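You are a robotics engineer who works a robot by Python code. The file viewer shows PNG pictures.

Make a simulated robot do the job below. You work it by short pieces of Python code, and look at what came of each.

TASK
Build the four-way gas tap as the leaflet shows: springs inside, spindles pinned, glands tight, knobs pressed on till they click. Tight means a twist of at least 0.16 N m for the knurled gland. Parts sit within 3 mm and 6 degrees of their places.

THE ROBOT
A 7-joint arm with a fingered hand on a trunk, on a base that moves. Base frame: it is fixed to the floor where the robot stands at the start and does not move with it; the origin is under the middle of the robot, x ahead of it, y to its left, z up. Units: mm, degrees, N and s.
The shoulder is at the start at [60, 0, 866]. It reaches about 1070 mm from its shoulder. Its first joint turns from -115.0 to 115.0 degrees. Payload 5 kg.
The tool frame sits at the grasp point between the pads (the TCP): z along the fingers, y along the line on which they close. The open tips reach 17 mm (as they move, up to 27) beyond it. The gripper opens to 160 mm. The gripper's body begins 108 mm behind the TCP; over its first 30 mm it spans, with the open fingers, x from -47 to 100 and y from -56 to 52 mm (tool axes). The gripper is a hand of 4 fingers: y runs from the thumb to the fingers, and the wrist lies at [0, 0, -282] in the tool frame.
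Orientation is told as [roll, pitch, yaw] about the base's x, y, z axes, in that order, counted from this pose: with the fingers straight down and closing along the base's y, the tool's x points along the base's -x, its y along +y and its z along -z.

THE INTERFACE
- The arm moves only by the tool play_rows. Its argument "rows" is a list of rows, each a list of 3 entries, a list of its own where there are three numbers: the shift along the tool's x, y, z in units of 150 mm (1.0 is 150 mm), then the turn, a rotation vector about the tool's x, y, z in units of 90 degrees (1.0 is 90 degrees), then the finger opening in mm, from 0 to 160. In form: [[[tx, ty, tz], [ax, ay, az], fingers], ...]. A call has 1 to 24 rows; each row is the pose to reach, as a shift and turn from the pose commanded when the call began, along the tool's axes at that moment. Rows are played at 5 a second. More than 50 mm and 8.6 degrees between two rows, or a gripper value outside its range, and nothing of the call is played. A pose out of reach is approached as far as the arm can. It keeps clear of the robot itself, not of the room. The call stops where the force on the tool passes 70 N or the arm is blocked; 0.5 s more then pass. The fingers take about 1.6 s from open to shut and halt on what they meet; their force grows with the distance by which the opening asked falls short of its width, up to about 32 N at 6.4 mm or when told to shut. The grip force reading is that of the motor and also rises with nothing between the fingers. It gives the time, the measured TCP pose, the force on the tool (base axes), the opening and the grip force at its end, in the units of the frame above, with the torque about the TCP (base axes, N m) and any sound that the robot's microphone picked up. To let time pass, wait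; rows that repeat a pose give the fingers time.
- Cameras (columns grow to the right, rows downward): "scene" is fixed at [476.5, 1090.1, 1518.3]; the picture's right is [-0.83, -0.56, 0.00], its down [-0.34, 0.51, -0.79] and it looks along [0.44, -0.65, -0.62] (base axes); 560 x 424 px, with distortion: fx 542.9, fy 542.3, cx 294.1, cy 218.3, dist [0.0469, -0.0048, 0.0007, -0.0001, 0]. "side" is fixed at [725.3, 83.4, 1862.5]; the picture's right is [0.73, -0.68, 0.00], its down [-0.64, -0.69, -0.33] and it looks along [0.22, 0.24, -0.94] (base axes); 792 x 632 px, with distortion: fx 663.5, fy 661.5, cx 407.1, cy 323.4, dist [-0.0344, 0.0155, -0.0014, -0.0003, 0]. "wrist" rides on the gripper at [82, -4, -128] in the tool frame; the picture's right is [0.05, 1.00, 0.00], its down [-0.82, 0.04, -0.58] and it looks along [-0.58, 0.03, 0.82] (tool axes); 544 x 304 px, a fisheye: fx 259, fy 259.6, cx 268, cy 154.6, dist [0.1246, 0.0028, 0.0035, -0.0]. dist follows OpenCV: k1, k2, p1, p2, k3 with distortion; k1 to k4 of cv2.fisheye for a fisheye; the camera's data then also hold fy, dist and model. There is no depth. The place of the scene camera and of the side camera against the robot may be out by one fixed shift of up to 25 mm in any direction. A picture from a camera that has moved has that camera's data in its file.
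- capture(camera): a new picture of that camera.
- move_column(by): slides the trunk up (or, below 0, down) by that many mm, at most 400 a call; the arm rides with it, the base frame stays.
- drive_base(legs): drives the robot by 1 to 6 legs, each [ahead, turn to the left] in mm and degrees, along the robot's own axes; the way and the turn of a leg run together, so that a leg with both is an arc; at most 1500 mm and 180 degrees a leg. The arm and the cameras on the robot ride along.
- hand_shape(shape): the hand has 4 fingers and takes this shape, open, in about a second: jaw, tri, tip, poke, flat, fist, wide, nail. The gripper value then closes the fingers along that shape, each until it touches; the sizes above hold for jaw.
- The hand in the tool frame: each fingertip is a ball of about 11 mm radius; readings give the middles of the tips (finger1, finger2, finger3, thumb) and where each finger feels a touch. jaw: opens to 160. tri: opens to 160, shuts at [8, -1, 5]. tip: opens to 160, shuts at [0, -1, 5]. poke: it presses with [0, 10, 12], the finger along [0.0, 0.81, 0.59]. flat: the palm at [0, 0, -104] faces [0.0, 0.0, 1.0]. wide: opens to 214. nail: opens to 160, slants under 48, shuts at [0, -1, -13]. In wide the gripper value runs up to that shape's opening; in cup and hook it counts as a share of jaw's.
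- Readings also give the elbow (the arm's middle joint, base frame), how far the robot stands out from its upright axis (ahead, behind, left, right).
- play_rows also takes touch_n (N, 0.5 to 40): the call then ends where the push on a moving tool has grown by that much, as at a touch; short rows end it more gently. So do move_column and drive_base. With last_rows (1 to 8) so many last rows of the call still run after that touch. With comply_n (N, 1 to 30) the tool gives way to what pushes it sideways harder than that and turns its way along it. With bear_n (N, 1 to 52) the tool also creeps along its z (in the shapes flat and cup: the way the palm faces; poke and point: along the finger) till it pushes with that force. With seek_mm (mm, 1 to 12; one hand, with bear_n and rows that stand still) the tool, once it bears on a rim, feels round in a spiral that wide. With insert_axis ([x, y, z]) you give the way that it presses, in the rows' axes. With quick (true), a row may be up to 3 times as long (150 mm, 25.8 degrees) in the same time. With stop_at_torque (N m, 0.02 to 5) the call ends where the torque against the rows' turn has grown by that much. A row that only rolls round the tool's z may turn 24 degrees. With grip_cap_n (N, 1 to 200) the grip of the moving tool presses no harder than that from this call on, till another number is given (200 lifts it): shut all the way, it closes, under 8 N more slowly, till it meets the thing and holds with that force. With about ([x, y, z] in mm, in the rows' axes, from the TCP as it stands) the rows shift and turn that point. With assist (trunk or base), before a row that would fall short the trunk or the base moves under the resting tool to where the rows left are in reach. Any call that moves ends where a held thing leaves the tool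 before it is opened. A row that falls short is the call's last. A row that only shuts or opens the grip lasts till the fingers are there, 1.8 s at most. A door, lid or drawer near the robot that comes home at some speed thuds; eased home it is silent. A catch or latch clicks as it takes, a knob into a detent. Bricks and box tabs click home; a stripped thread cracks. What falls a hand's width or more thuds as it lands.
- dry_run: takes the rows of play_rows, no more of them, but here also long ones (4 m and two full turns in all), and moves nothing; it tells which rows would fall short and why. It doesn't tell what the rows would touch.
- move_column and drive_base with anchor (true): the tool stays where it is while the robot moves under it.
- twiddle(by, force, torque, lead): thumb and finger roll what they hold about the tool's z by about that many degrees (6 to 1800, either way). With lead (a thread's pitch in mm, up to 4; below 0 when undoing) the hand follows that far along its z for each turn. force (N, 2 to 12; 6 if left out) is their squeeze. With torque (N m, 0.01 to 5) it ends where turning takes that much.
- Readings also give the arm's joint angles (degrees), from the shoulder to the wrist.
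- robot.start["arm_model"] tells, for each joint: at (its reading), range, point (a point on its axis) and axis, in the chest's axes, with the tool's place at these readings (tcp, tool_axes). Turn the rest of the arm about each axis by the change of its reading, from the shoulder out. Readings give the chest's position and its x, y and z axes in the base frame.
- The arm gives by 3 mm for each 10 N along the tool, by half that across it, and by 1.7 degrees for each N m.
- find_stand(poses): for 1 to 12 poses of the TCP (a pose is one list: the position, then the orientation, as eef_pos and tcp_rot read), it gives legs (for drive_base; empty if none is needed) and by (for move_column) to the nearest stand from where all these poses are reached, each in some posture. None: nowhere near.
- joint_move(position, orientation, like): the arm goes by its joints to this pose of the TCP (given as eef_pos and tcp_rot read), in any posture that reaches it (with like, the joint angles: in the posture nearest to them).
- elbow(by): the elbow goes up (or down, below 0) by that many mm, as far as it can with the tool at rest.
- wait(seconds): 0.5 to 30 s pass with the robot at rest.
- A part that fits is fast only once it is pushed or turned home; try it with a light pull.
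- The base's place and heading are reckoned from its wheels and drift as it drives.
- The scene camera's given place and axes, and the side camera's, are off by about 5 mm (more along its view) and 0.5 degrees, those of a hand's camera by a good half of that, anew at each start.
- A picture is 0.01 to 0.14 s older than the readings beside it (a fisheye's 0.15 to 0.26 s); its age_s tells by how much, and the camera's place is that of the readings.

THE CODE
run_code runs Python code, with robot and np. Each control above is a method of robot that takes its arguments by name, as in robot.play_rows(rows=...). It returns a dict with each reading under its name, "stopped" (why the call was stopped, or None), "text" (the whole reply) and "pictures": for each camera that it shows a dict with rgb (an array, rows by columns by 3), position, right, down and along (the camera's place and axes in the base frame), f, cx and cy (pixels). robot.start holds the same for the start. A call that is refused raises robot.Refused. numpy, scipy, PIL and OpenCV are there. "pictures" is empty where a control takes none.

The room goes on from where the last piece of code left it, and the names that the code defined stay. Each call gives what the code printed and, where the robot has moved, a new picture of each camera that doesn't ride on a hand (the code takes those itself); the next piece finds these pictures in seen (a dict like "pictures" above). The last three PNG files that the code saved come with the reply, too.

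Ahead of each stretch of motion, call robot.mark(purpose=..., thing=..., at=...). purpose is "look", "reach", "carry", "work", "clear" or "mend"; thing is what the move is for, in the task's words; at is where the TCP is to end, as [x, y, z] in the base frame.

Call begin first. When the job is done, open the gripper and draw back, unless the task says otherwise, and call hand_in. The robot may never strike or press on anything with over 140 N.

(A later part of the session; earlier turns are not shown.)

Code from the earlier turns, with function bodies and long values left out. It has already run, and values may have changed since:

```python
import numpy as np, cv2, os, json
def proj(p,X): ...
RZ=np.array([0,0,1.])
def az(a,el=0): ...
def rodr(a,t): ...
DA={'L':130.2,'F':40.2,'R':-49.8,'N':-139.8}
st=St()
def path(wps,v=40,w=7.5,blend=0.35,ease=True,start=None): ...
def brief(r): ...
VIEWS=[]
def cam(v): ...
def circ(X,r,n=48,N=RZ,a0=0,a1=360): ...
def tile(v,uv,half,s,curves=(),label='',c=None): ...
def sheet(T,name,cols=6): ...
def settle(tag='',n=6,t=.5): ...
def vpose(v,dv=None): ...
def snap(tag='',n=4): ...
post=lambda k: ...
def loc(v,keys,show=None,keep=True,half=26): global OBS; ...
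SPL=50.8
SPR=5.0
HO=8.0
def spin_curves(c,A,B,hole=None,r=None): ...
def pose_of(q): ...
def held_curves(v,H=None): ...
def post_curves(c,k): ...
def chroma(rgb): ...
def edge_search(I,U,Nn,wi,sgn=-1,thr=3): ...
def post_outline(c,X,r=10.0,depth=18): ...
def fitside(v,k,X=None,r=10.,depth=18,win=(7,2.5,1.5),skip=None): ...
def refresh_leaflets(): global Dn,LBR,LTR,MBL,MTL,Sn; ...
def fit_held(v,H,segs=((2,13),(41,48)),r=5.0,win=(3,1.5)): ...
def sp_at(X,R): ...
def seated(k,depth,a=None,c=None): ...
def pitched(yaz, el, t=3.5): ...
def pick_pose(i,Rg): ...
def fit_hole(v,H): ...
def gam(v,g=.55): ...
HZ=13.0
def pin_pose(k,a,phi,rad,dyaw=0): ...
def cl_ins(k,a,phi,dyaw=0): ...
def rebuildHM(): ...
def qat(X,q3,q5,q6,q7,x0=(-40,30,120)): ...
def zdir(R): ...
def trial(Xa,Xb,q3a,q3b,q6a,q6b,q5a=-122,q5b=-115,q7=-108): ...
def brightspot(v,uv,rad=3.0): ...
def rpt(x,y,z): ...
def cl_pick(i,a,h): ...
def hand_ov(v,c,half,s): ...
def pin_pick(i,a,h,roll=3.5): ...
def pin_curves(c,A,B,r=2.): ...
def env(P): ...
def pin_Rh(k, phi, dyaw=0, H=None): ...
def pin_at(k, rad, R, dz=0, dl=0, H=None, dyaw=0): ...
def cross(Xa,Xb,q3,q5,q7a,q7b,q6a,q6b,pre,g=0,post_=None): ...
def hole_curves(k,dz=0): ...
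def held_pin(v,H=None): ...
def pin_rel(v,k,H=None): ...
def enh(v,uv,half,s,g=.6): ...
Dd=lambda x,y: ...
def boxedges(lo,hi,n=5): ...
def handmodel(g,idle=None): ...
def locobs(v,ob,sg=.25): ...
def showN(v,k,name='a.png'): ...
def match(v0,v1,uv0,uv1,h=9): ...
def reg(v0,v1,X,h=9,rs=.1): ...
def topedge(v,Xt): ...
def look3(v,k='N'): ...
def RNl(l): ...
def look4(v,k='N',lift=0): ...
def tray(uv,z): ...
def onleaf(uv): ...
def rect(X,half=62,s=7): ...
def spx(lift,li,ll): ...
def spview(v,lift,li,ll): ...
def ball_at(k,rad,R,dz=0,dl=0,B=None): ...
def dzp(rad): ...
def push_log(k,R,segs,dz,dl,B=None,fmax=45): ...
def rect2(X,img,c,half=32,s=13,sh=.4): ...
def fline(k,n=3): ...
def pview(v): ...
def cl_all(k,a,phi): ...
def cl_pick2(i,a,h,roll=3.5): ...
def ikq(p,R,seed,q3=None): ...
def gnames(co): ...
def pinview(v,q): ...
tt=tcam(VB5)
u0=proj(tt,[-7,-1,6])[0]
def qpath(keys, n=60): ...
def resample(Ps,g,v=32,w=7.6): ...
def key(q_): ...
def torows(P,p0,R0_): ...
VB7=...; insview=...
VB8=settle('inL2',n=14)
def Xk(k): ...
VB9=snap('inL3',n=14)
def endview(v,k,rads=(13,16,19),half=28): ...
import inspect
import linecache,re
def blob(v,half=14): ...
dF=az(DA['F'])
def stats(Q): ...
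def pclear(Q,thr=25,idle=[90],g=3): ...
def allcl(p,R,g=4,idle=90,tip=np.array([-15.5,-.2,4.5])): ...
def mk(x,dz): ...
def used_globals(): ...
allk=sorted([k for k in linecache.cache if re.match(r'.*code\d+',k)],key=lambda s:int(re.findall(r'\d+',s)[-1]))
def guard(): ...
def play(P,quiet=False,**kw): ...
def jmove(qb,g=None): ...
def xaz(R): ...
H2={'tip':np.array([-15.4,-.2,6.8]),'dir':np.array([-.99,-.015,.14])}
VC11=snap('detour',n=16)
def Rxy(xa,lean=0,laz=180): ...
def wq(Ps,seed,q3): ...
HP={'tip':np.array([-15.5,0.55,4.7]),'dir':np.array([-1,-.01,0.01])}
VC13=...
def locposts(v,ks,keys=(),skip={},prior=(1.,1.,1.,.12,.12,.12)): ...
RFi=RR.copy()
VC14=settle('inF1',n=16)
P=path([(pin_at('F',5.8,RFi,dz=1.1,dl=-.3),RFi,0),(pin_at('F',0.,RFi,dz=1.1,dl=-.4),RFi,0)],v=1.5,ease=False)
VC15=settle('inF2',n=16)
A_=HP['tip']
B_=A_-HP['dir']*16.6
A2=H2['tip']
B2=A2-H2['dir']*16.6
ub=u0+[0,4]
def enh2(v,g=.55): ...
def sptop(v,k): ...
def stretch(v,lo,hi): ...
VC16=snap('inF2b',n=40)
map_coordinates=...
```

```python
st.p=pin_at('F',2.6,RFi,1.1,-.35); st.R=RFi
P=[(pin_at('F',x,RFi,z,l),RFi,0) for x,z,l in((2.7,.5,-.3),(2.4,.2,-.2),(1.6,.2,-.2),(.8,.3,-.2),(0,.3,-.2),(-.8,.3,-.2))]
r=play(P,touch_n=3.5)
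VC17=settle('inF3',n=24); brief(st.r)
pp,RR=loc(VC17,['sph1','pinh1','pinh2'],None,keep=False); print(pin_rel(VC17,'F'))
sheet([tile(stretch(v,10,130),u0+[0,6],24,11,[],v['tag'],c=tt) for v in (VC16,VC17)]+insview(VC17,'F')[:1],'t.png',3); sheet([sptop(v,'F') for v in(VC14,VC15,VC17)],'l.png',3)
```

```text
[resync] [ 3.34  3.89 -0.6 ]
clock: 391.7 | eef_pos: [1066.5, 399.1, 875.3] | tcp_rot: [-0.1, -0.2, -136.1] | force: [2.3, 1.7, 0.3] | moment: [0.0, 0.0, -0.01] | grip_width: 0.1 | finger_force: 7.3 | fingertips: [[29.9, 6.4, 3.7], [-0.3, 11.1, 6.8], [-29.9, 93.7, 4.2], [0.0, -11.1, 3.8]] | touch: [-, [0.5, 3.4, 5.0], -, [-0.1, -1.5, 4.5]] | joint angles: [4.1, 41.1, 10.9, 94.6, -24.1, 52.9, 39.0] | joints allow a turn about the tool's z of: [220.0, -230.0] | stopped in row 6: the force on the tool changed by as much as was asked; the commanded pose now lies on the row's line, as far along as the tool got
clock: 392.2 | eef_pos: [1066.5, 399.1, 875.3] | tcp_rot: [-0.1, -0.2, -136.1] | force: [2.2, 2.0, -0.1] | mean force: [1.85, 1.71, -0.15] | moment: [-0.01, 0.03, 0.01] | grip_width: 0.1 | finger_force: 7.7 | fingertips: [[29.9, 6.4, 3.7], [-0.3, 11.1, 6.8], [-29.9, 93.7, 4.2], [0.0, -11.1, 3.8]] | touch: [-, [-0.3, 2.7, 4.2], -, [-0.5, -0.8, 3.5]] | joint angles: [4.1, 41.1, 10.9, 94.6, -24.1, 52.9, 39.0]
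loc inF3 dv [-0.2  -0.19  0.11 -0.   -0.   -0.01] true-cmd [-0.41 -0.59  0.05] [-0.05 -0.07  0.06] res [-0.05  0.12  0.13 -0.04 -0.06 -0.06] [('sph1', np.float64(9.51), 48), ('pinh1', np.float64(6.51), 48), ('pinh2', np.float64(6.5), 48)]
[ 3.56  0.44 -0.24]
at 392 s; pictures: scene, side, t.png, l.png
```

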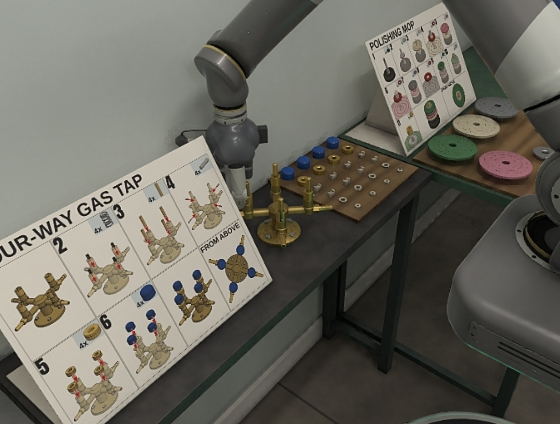

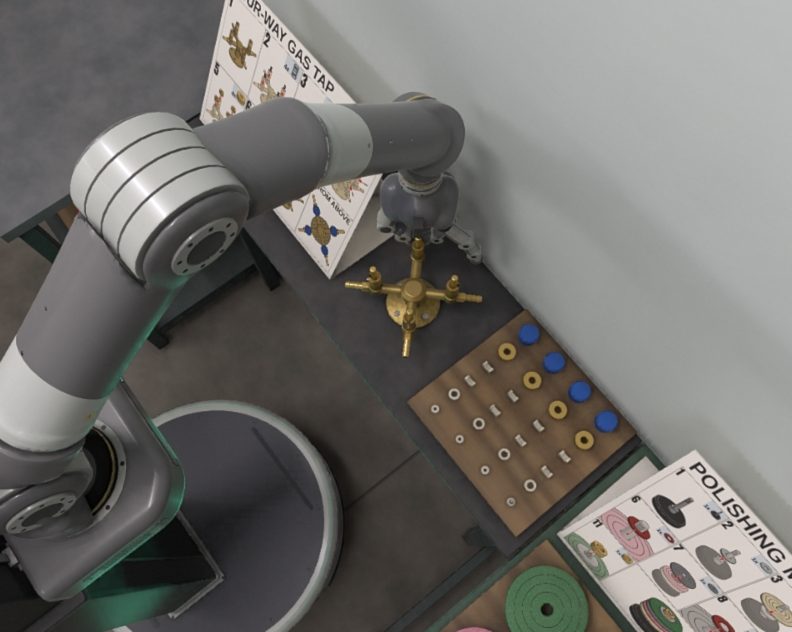

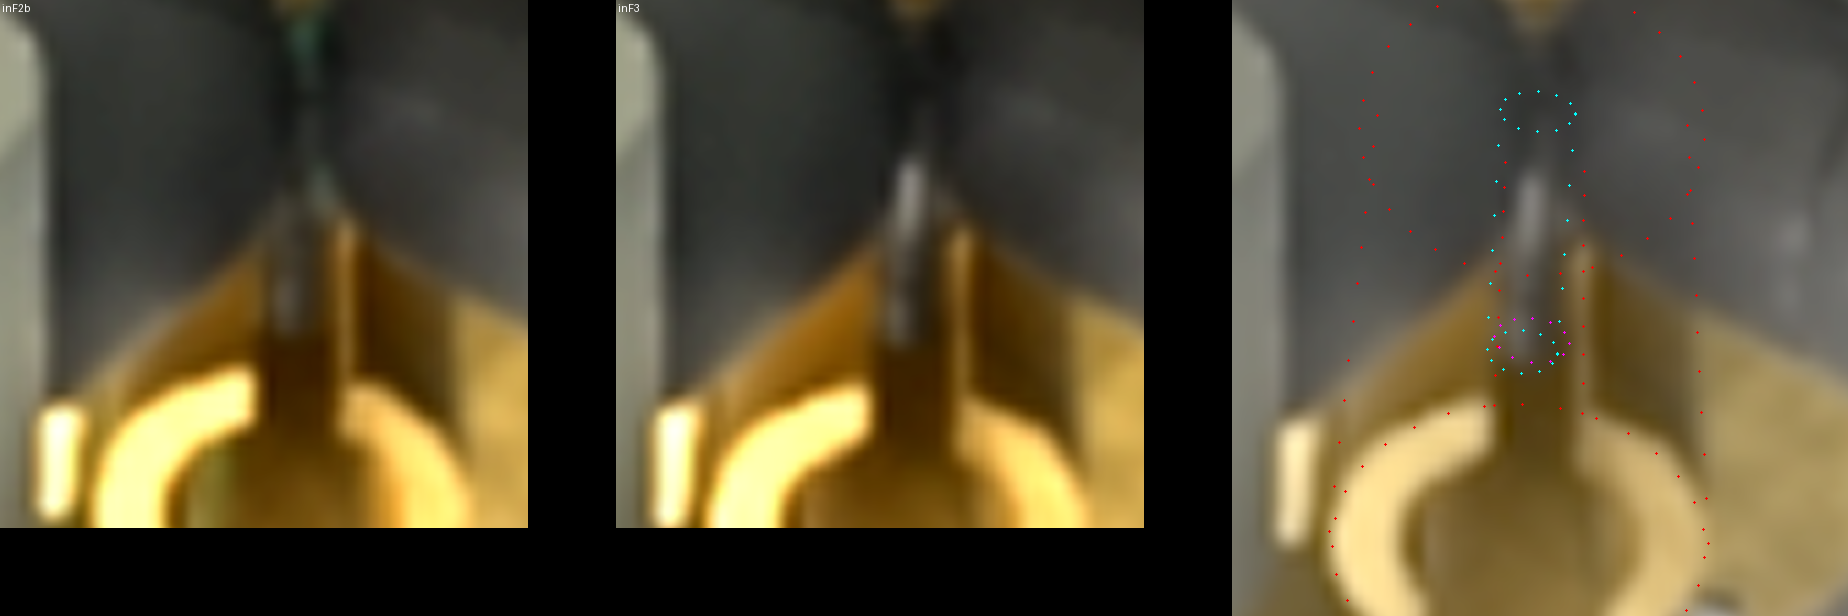

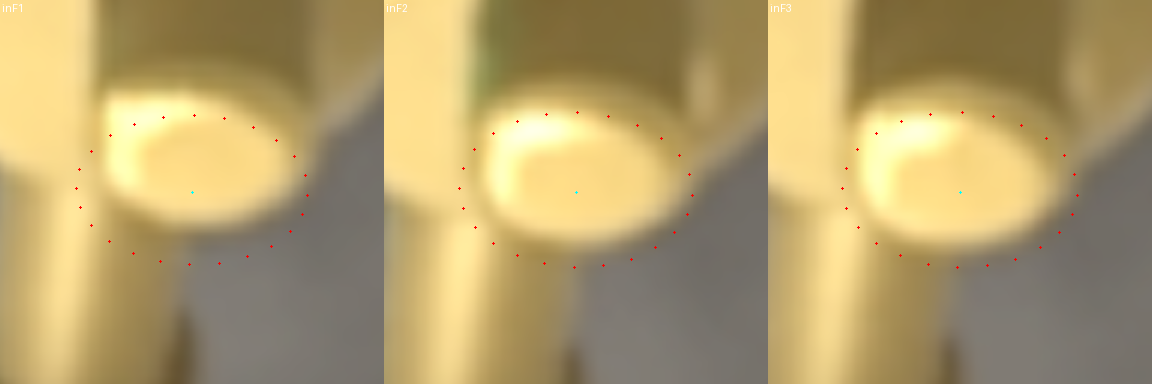

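```python
st.p=pin_at('F',3,RFi,.3,-.2); st.R=RFi
RF2=rodr(RZ,np.radians(-1.5))@RFi
P=[(pin_at('F',4.8,RFi,.4,-.3),RFi,0),(pin_at('F',6.,RF2,.6,-.8),RF2,0),(pin_at('F',5.8,RF2,.7,-1.),RF2,0)]+[(pin_at('F',x,RF2,.7,-1.),RF2,0) for x in(4.6,3.4,2.2,1.,-.2)]
r=play(P[:3],quiet=True); r=play(P[3:],touch_n=4)
VC18=settle('inF4',n=24); brief(st.r)
pp,RR=loc(VC18,['sph1','pinh1','pinh2'],None,keep=False); print(pin_rel(VC18,'F'))
sheet([tile(stretch(v,10,130),u0+[0,6],24,11,[],v['tag'],c=tt) for v in (VC17,VC18)]+insview(VC18,'F')[:1],'t.png',3); sheet([sptop(v,'F') for v in(VC14,VC17,VC18)],'l.png',3)
```

```text
[resync] [2.47 2.3  0.8 ]
clock: 394.3 | eef_pos: [1066.9, 397.0, 877.1] | tcp_rot: [-0.1, -0.2, -137.6] | force: [2.0, 1.4, -0.4] | moment: [-0.02, 0.01, -0.01] | grip_width: 0.1 | finger_force: 7.6 | fingertips: [[29.9, 6.4, 3.7], [-0.3, 11.1, 6.8], [-29.9, 93.7, 4.2], [0.0, -11.1, 3.8]] | touch: [-, [0.6, 3.1, 4.1], -, [-0.4, -0.7, 4.1]] | joint angles: [3.9, 41.2, 10.4, 94.4, -23.8, 53.1, 40.1] | joints allow a turn about the tool's z of: [220.0, -230.0] | stopped in row 5: the force on the tool changed by as much as was asked; the commanded pose now lies on the row's line, as far along as the tool got
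clock: 394.8 | eef_pos: [1066.8, 397.0, 877.0] | tcp_rot: [-0.1, -0.2, -137.6] | force: [2.5, 1.7, -0.3] | mean force: [1.71, 1.46, -0.21] | moment: [0.0, -0.02, -0.02] | grip_width: 0.1 | finger_force: 7.2 | fingertips: [[29.9, 6.4, 3.7], [-0.3, 11.1, 6.8], [-29.9, 93.7, 4.2], [0.0, -11.1, 3.8]] | touch: [-, [-0.3, 3.0, 3.9], -, [0.3, -0.5, 3.6]] | joint angles: [3.9, 41.2, 10.4, 94.4, -23.8, 53.1, 40.1]
loc inF4 dv [ 0.41 -0.28 -0.39  0.03 -0.04  0.01] true-cmd [ 0.59  0.78 -0.48] [-0.   -0.02  0.02] res [ 0.05  0.13  0.11 -0.05 -0.14 -0.12] [('sph1', np.float64(9.46), 48), ('pinh1', np.float64(6.45), 48), ('pinh2', np.float64(6.34), 48)]
[ 4.12 -0.6   1.04]
at 395 s; pictures: scene, side, t.png, l.png
```

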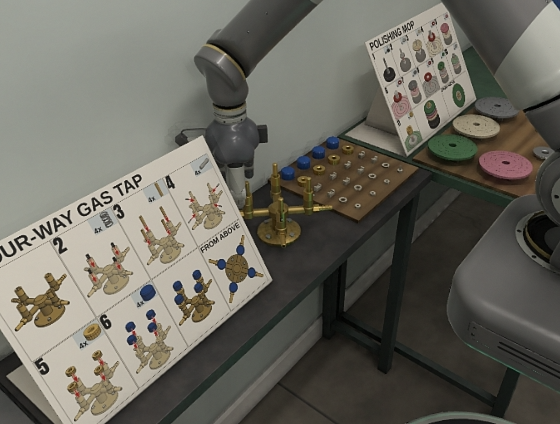

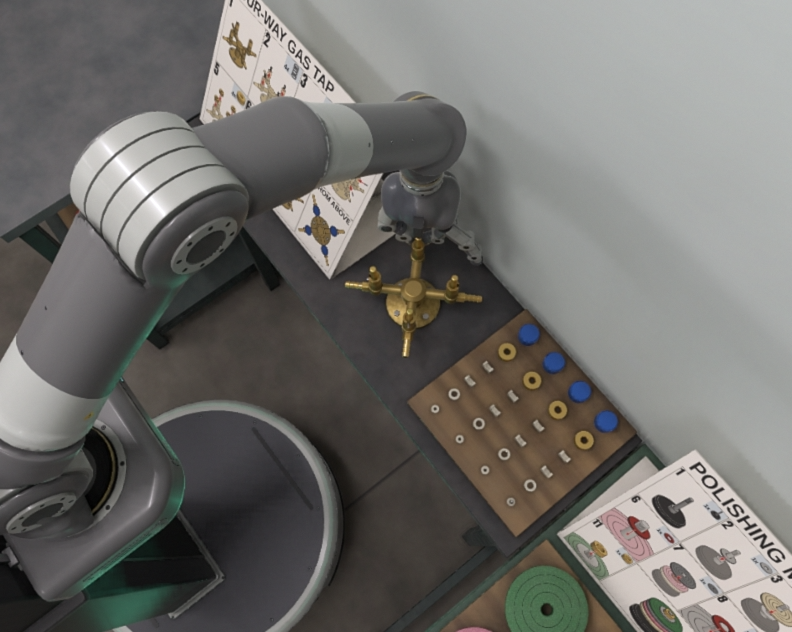

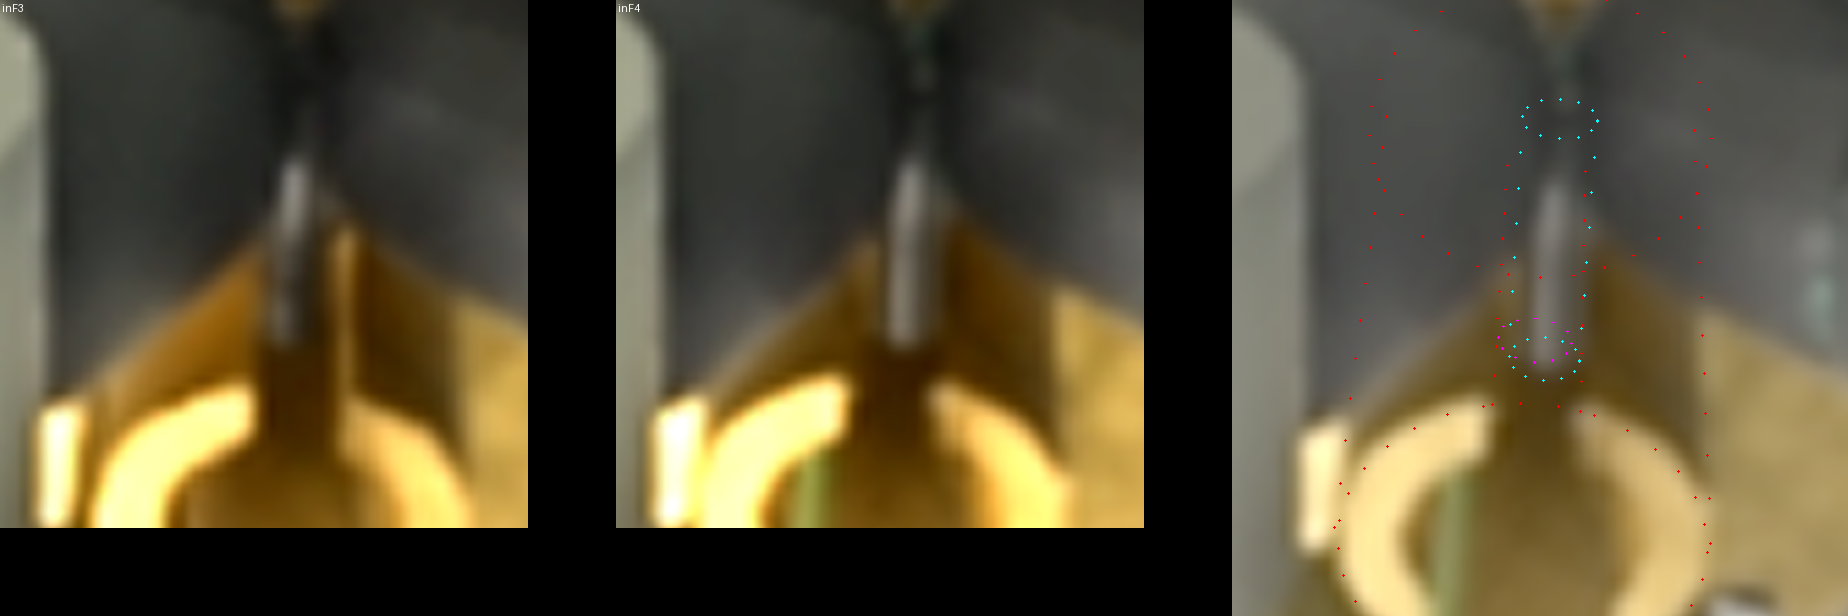

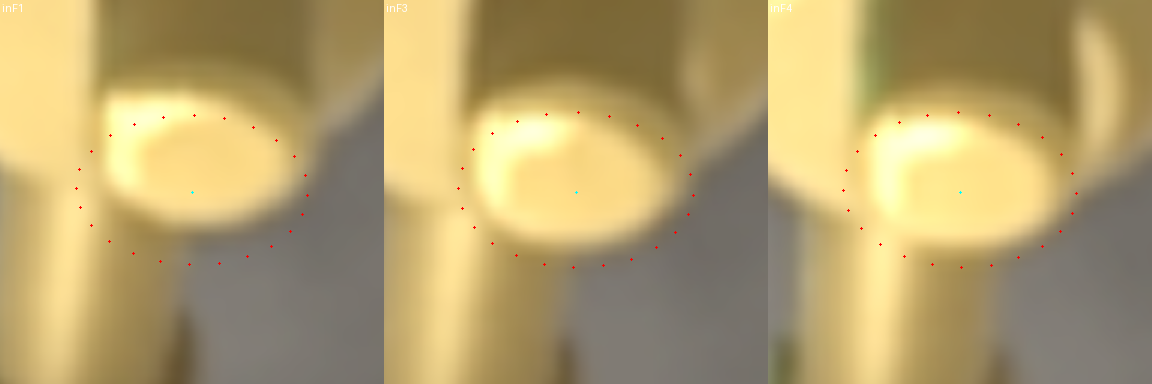

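```python
st.p=pin_at('F',3.4,RF2,.7,-1.); st.R=RF2
P=[(pin_at('F',5.6,RF2,.5,-.9),RF2,0),(pin_at('F',7,RF2,-.1,-.2),RF2,0),(pin_at('F',6,RF2,-.4,.1),RF2,0)]
r=play(P)
VC19=settle('inF5',n=30); brief(st.r)
print('reading',pin_rel(VC19,'F')); pp,RR=loc(VC19,['sph1','pinh1','pinh2'],None,keep=False); print(pin_rel(VC19,'F'))
sheet([tile(stretch(v,10,130),u0+[0,6],24,11,[],v['tag'],c=tt) for v in (VC14,VC19)]+insview(VC19,'F')[:1],'t.png',3)
def prof(v):
    L_=v['rgb'].astype(float); ys=np.arange(150,172); xs=np.interp(ys,[135,158,175],[263.6,262.2,261.3]); B=map_coordinates(L_[...,2],[ys,xs],order=1); print(v['tag'],np.round(B).astype(int).tolist())
for v in (VC13,VC14,VC16,VC17,VC18,VC19): prof(v)
```

```text
err [-1.26 -0.24  0.1 ] 0.11
clock: 395.8 | eef_pos: [1067.2, 399.3, 875.3] | tcp_rot: [-0.1, -0.2, -137.6] | force: [-0.1, -0.6, -0.3] | moment: [-0.01, 0.0, -0.01] | grip_width: 0.1 | finger_force: 7.7 | fingertips: [[29.9, 6.4, 3.7], [-0.3, 11.1, 6.8], [-29.9, 93.7, 4.2], [0.0, -11.1, 3.8]] | touch: [-, [-0.7, 3.6, 4.5], -, [-0.1, -1.1, 3.9]] | joint angles: [3.7, 41.4, 10.4, 94.1, -23.8, 53.2, 40.2] | joints allow a turn about the tool's z of: [220.0, -230.0]
clock: 396.3 | eef_pos: [1067.1, 399.2, 875.2] | tcp_rot: [-0.1, -0.2, -137.6] | force: [-0.5, 0.3, -0.3] | mean force: [-0.01, -0.38, -0.12] | moment: [0.0, -0.02, -0.03] | grip_width: 0.1 | finger_force: 7.3 | fingertips: [[29.9, 6.4, 3.7], [-0.3, 11.1, 6.8], [-29.9, 93.7, 4.2], [0.0, -11.1, 3.8]] | touch: [-, [-0.5, 3.4, 3.9], -, [-0.1, -1.6, 4.6]] | joint angles: [3.7, 41.4, 10.4, 94.1, -23.8, 53.2, 40.2]
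reading [4.37 0.41 0.74]
loc inF5 dv [ 0.56 -0.02 -0.97  0.05 -0.05  0.01] true-cmd [-0.87 -0.83  0.14] [-0.04  0.05 -0.03] res [ 0.06  0.09  0.04 -0.1  -0.08 -0.07] [('sph1', np.float64(9.32), 48), ('pinh1', np.float64(6.35), 48), ('pinh2', np.float64(6.41), 48)]
[ 4.79  0.04 -0.24]
hovF [116, 120, 124, 128, 132, 134, 137, 138, 125, 78, 34, 12, 5, 4, 6, 8, 6, 5, 7, 11, 11, 11]
inF1 [87, 90, 90, 90, 92, 95, 102, 104, 90, 51, 18, 7, 6, 5, 5, 6, 8, 9, 9, 8, 7, 8]
inF2b [31, 29, 30, 34, 36, 35, 30, 25, 13, 6, 4, 3, 3, 3, 4, 4, 7, 8, 9, 10, 11, 12]
inF3 [38, 36, 34, 30, 32, 37, 39, 36, 29, 17, 7, 4, 4, 4, 4, 3, 4, 6, 7, 8, 9, 10]
inF4 [50, 52, 53, 54, 55, 55, 53, 52, 40, 20, 8, 5, 4, 5, 5, 5, 6, 6, 7, 8, 10, 11]
inF5 [63, 59, 59, 58, 58, 58, 58, 57, 42, 22, 11, 8, 6, 5, 5, 6, 6, 6, 6, 7, 8, 9]
at 396 s; pictures: scene, side, t.png
```

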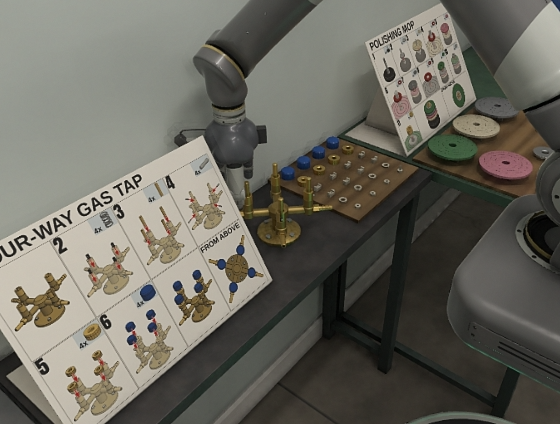

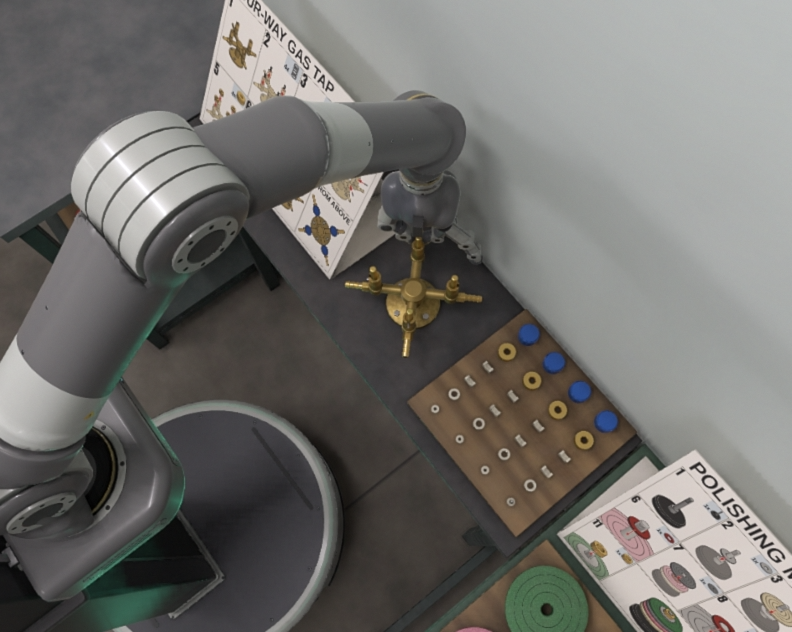

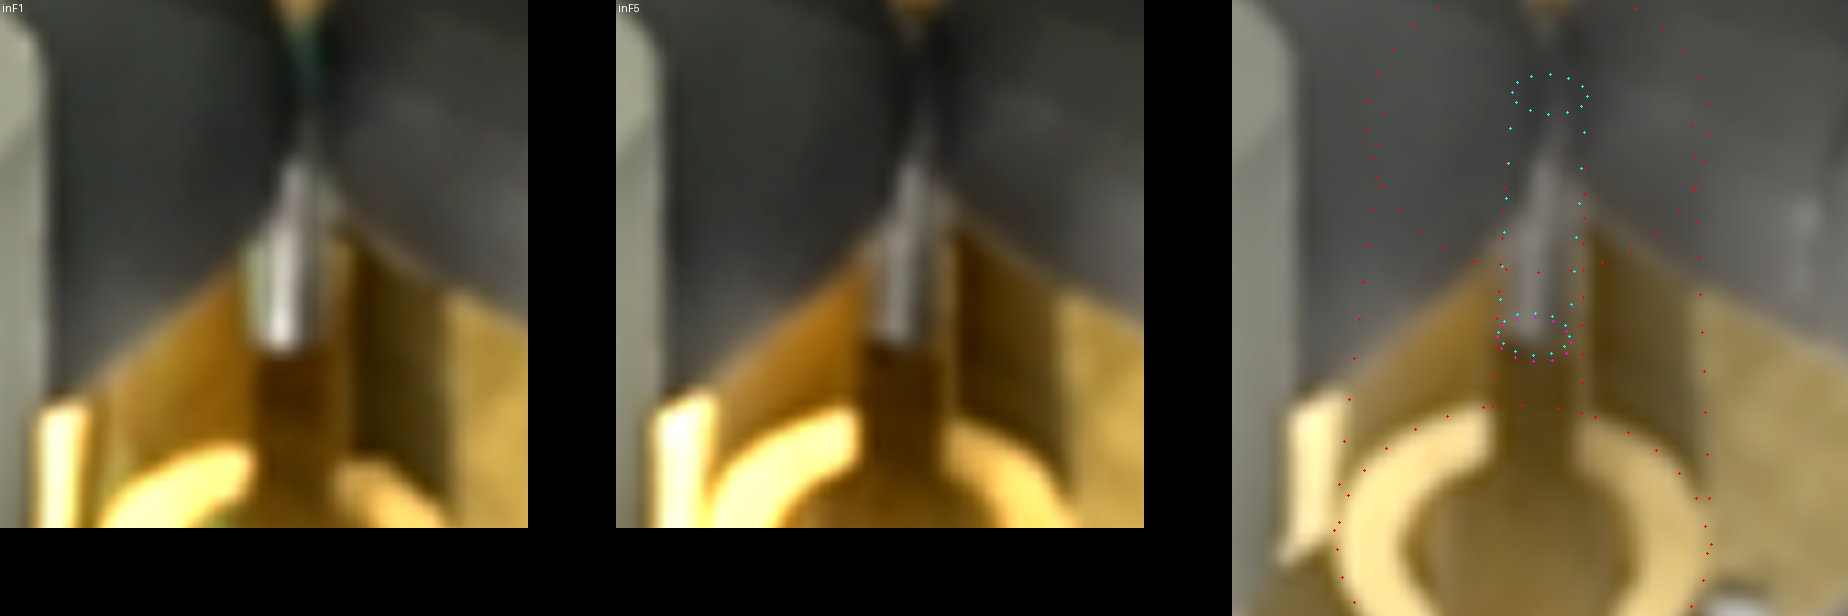

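```python
print([(i,v.get('tag')) for i,v in enumerate(VIEWS)][40:])
def holetile(v,k,lo=None,hi=None,ov=True,half=11,s=18):
    c=cam(v); H=post(k)-[0,0,HZ]; d=az(DA[k]); u=proj(c,H+d*4.8)[0]; ui=np.round(u).astype(int)
    w=v['rgb'][ui[1]-2:ui[1]+7,ui[0]-4:ui[0]+5].astype(float); lo=np.percentile(w,2,axis=(0,1))*.7; hi=np.percentile(w,85,axis=(0,1))*1.25; hi[2]=hi[1]; lo[2]=0
    return tile(stretch(v,lo,hi),u,half,s,[circ(H+d*4.8,2.,12,d)] if ov else [],v['tag'],c=c)
sheet([holetile(v,k,ov=o_) for o_ in (True,False) for v,k in((VC13,'F'),(VC14,'F'),(VB7,'L'))],'t.png',3)
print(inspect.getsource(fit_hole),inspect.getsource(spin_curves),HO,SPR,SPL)
```

```text
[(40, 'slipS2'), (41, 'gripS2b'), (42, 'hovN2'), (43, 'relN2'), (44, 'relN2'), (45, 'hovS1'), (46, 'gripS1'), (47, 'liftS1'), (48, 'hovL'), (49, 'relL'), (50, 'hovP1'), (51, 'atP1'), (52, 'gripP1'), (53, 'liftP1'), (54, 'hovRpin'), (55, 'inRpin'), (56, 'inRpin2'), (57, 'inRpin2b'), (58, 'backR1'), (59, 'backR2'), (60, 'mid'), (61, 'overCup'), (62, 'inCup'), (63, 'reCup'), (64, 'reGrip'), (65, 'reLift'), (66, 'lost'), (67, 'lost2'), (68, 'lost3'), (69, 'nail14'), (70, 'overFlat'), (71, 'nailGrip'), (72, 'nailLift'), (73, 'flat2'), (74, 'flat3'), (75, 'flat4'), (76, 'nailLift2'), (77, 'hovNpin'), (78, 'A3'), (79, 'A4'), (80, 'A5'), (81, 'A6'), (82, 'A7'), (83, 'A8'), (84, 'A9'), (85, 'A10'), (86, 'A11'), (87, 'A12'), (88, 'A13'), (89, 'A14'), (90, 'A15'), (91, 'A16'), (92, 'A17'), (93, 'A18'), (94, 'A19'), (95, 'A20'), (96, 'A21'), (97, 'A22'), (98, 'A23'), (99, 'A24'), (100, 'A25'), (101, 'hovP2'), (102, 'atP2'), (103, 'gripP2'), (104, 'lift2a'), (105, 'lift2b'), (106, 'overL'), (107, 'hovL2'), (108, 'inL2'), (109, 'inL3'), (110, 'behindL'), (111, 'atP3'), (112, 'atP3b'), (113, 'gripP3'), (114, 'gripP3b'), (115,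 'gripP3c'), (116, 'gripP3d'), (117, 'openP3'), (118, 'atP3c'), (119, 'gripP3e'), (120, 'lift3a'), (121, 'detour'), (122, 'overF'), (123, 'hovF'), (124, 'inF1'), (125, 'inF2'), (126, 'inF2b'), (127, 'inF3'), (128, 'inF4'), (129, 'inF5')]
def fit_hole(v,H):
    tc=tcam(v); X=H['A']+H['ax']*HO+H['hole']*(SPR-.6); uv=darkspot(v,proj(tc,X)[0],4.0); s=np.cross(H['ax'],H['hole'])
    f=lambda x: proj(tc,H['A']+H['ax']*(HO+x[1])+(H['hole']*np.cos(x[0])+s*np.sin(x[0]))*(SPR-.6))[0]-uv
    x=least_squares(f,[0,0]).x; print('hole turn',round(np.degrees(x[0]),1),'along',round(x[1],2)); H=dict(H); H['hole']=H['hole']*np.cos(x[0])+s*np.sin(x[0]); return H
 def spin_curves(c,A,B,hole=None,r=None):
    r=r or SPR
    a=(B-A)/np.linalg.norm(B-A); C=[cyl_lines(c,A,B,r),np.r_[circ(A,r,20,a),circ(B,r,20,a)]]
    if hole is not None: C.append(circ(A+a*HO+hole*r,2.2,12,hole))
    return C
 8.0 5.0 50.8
at 396 s; pictures: t.png
```

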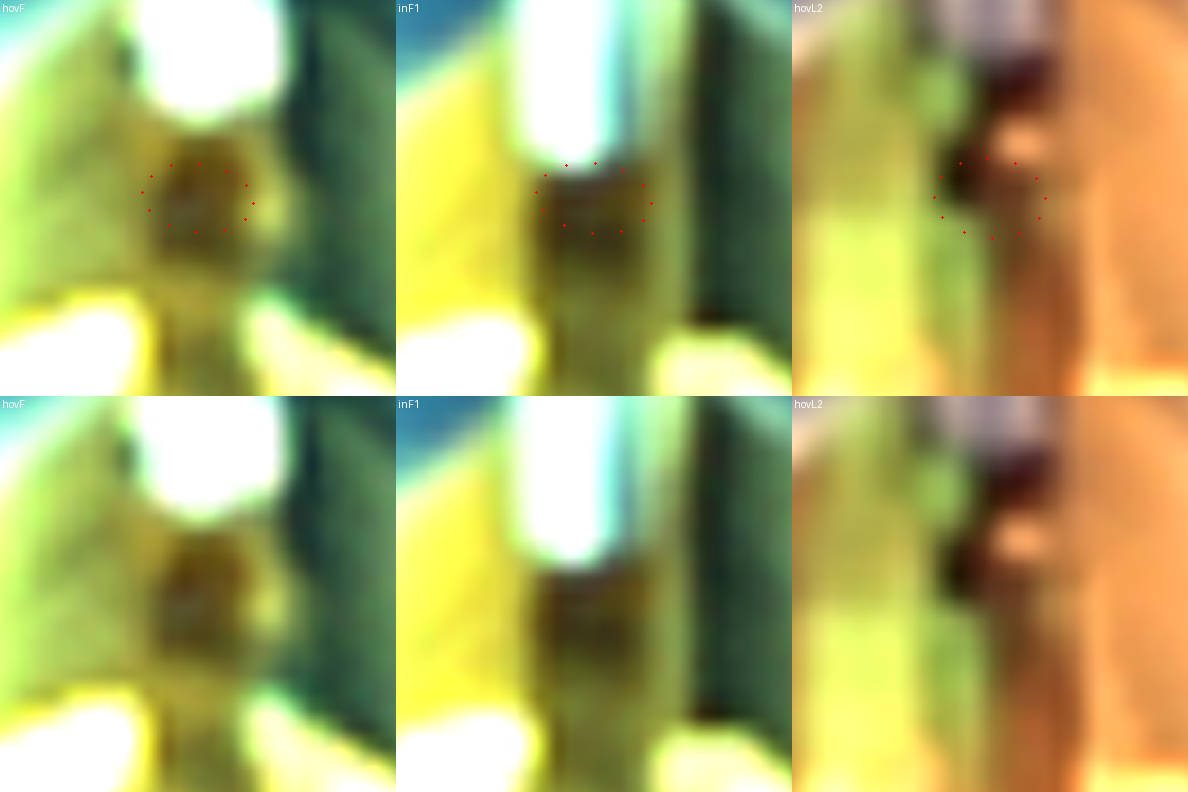

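```python
print([(i,v.get('tag')) for i,v in enumerate(VIEWS)][20:40])
def holetile2(v,k,ov=True,half=16,s=12,g=.6):
    c=cam(v); H=post(k)-[0,0,HZ]; d=az(DA[k]); u=proj(c,H+d*4.8)[0]
    return tile(gam(v,g),u,half,s,[circ(H+d*4.8,2.,12,d),circ(post(k),10,32)] if ov else [],v['tag']+str(zdir(vpose(v)[1])),c=c)
L_=[(VC13,'F'),(VB7,'L'),(VIEWS[77],'N'),(VIEWS[54],'R'),(VIEWS[59],'R')]
sheet([holetile2(v,k,ov=o_) for o_ in (True,False) for v,k in L_],'t.png',5)
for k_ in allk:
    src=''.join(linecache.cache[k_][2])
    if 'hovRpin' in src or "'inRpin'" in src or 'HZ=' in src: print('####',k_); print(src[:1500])
```

```text
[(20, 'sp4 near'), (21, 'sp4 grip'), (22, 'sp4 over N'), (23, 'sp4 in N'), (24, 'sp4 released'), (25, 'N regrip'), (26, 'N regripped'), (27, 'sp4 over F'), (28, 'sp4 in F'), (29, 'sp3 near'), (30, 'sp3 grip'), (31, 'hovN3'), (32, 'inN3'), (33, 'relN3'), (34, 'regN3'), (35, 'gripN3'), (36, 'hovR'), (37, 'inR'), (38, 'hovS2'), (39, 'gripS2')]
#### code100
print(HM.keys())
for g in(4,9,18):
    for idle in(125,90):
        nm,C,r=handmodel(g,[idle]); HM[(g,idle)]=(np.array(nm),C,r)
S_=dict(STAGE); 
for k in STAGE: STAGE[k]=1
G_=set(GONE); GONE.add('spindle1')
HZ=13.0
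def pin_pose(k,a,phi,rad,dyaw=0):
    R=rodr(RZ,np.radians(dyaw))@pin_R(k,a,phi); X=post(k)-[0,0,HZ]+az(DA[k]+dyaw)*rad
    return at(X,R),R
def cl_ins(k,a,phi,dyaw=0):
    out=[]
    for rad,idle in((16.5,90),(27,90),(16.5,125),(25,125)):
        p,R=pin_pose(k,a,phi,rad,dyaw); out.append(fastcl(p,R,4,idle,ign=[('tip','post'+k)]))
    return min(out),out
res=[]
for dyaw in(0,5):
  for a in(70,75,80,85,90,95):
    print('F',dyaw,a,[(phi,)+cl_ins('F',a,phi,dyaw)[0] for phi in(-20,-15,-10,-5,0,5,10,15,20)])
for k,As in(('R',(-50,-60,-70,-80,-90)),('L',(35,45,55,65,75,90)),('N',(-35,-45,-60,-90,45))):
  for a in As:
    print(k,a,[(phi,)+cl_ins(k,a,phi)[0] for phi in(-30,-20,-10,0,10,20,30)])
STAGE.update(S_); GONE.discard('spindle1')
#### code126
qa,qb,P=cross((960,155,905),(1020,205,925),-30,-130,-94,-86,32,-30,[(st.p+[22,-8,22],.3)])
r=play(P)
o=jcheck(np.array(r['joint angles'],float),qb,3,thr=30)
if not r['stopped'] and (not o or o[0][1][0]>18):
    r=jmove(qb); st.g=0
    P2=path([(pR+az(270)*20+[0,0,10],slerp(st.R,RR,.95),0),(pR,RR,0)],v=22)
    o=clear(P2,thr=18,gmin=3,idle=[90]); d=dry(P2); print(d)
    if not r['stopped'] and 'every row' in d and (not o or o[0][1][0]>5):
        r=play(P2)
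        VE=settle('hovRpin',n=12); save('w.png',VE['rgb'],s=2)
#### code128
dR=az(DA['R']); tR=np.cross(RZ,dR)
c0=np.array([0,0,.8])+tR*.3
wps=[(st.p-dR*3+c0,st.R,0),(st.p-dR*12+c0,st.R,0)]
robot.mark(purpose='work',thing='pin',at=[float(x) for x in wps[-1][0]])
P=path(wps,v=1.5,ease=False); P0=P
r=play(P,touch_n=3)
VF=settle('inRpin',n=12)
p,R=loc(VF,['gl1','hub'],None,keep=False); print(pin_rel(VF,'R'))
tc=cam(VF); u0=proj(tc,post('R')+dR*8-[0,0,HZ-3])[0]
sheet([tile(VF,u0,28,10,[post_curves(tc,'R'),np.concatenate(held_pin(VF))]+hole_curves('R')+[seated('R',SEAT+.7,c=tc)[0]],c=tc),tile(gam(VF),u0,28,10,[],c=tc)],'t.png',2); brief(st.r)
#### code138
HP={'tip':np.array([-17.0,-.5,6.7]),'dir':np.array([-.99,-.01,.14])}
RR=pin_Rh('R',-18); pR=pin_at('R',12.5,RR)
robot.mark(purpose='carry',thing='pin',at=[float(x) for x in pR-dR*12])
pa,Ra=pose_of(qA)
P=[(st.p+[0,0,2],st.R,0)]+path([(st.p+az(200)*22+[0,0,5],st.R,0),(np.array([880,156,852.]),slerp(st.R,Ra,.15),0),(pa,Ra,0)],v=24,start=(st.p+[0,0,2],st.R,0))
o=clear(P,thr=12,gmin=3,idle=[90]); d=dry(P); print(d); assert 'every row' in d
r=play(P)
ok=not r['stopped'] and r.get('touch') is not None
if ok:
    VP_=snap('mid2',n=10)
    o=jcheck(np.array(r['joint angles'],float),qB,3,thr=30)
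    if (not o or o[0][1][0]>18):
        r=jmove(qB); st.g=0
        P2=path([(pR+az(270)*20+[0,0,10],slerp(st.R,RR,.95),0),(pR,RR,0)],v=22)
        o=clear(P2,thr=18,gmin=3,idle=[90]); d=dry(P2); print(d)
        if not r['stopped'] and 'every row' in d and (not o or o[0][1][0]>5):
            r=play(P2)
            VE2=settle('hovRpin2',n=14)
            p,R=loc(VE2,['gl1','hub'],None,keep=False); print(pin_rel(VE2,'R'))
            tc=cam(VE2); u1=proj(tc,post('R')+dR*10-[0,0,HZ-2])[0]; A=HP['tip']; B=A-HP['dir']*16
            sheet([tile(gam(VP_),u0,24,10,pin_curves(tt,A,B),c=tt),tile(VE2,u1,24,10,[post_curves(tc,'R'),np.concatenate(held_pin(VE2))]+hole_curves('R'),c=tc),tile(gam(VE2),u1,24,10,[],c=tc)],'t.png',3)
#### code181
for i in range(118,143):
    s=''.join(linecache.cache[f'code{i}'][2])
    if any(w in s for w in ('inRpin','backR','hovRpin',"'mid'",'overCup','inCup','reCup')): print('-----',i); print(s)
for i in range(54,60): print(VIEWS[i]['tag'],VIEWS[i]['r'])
at 396 s; pictures: t.png
```

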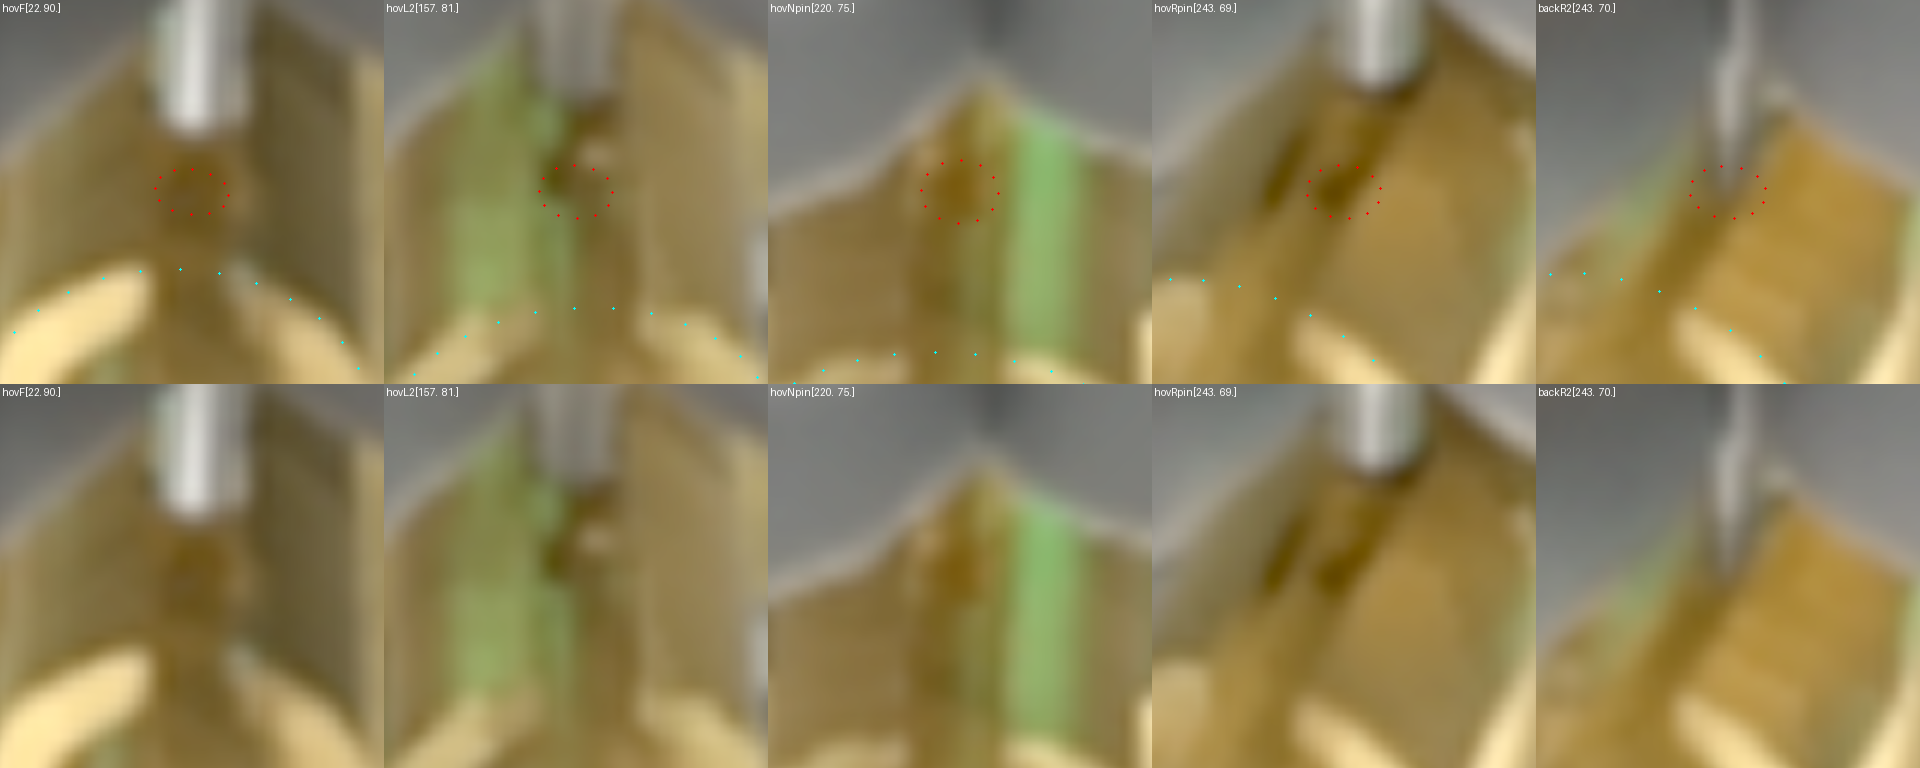

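```python
P=[(pin_at('F',6.2,RF2,-1.0,.2),RF2,0)]+[(pin_at('F',x,RF2,-1.0,.2),RF2,0) for x in(5.2,4.0,2.8,1.6,.4,-.8)]
r=play(P,touch_n=3.5)
VC20=settle('inF6',n=24); brief(st.r)
print('reading',pin_rel(VC20,'F')); pp,RR=loc(VC20,['sph1','pinh1','pinh2'],None,keep=False); print(pin_rel(VC20,'F')); prof(VC20)
sheet([tile(stretch(v,10,130),u0+[0,6],24,11,[],v['tag'],c=tt) for v in (VC19,VC20)]+insview(VC20,'F')[:1],'t.png',3); sheet([sptop(v,'F') for v in(VC18,VC19,VC20)],'l.png',3)
```

```text
[resync] [ 2.1   1.67 -0.8 ]
clock: 398.4 | eef_pos: [1065.3, 396.9, 873.8] | tcp_rot: [-0.1, -0.2, -137.6] | force: [1.2, 0.9, 0.5] | moment: [-0.01, -0.06, 0.01] | grip_width: 0.1 | finger_force: 8.0 | fingertips: [[29.9, 6.4, 3.7], [-0.3, 11.1, 6.8], [-29.9, 93.7, 4.2], [0.0, -11.1, 3.8]] | touch: [-, [0.7, 3.5, 3.7], -, [-0.3, -0.7, 3.5]] | joint angles: [3.9, 41.1, 10.3, 94.8, -23.6, 52.6, 40.2] | joints allow a turn about the tool's z of: [220.0, -230.0] | stopped in row 7: the force on the tool changed by as much as was asked; the commanded pose now lies on the row's line, as far along as the tool got
clock: 398.9 | eef_pos: [1065.3, 396.9, 873.8] | tcp_rot: [-0.1, -0.2, -137.6] | force: [0.8, 1.5, -0.5] | mean force: [0.71, 0.53, -0.24] | moment: [-0.01, -0.01, -0.01] | grip_width: 0.1 | finger_force: 7.3 | fingertips: [[29.9, 6.4, 3.7], [-0.3, 11.1, 6.8], [-29.9, 93.7, 4.2], [0.0, -11.1, 3.8]] | touch: [-, [-0.2, 2.4, 3.9], -, [0.2, -0.9, 4.0]] | joint angles: [3.9, 41.1, 10.3, 94.8, -23.6, 52.6, 40.2]
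reading [ 1.91  1.36 -1.07]
loc inF6 dv [ 0.6  -0.41 -0.34  0.03 -0.04  0.02] true-cmd [-0.16  0.56  0.34] [-0.06  0.04  0.07] res [ 0.09  0.14  0.1  -0.05 -0.19 -0.13] [('sph1', np.float64(9.39), 48), ('pinh1', np.float64(6.5), 48), ('pinh2', np.float64(6.33), 48)]
[ 2.11  0.66 -1.43]
inF6 [34, 32, 30, 26, 23, 24, 23, 18, 9, 5, 4, 4, 3, 3, 4, 4, 6, 7, 9, 9, 11, 12]
at 399 s; pictures: scene, side, t.png, l.png
```

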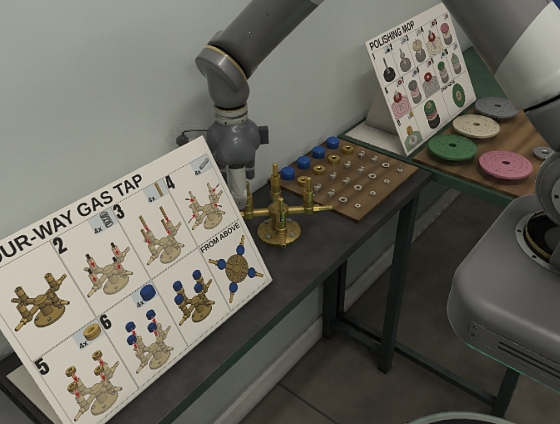

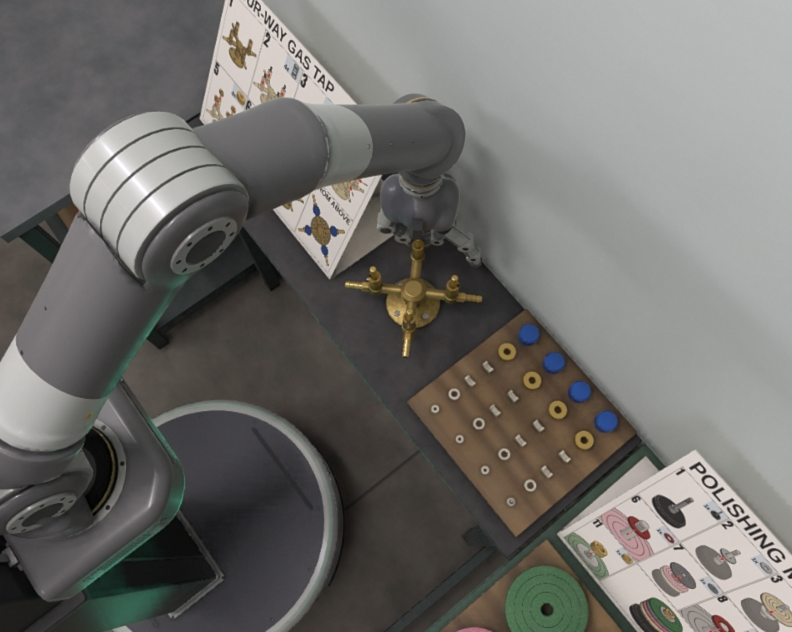

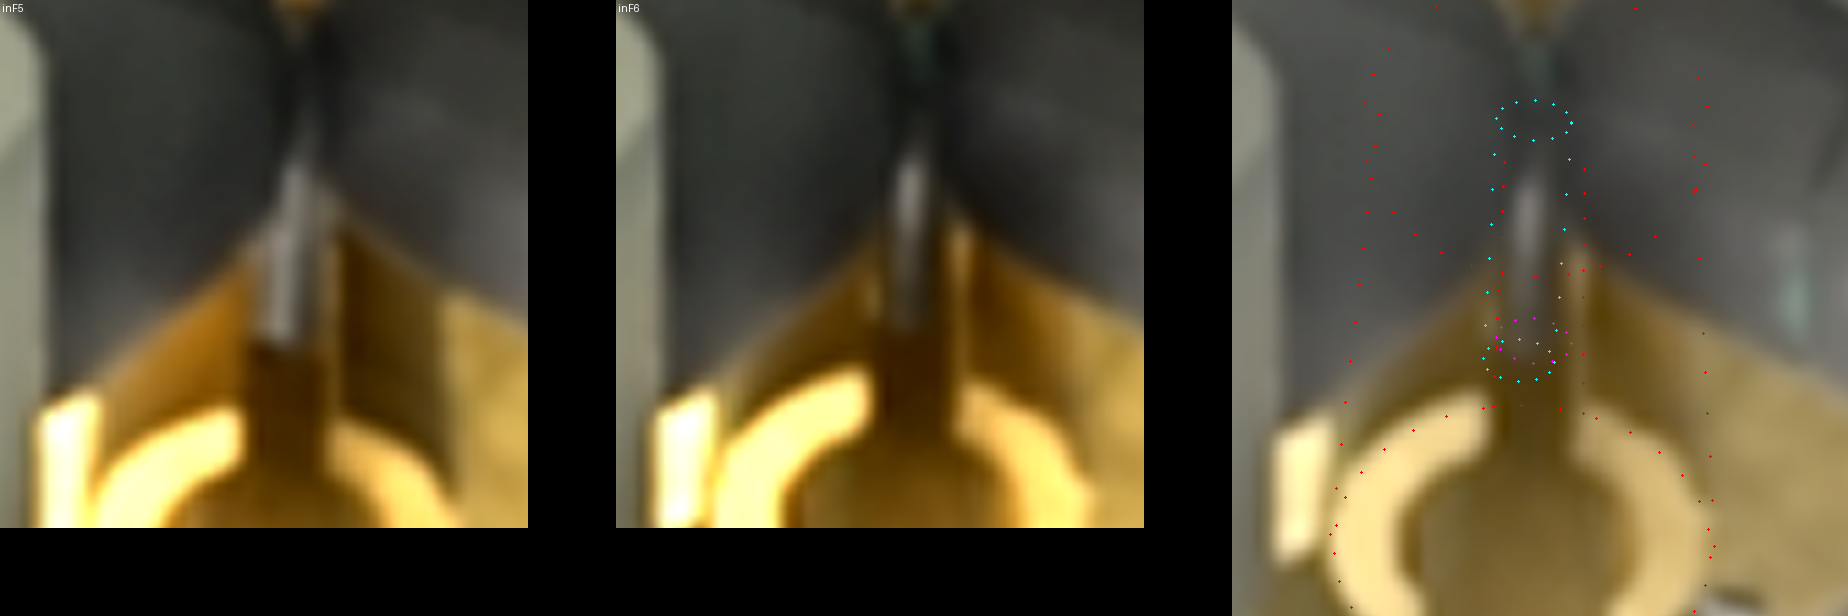

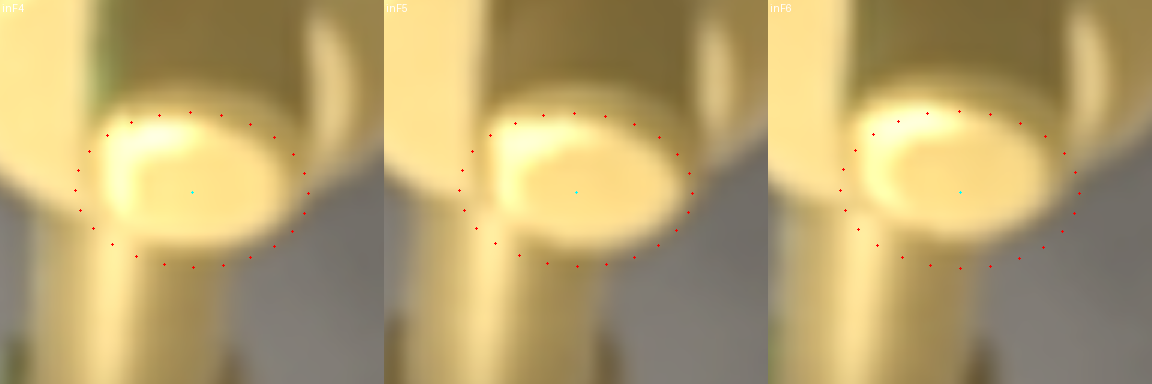

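```python
VC21=snap('inF6b',n=60)
ut=u0+[0,-8]
sheet([tile(stretch(v,12,hi),ut,13,18,[np.array([B_]),np.array([B_+[2.5,0,0]])],v['tag'],c=tt) for v,hi in ((VC11,70),(VC13,55),(VC16,55),(VC19,55),(VC21,55),(VB8,80))],'t.png',3)
```

```text
at 399 s; pictures: t.png
```

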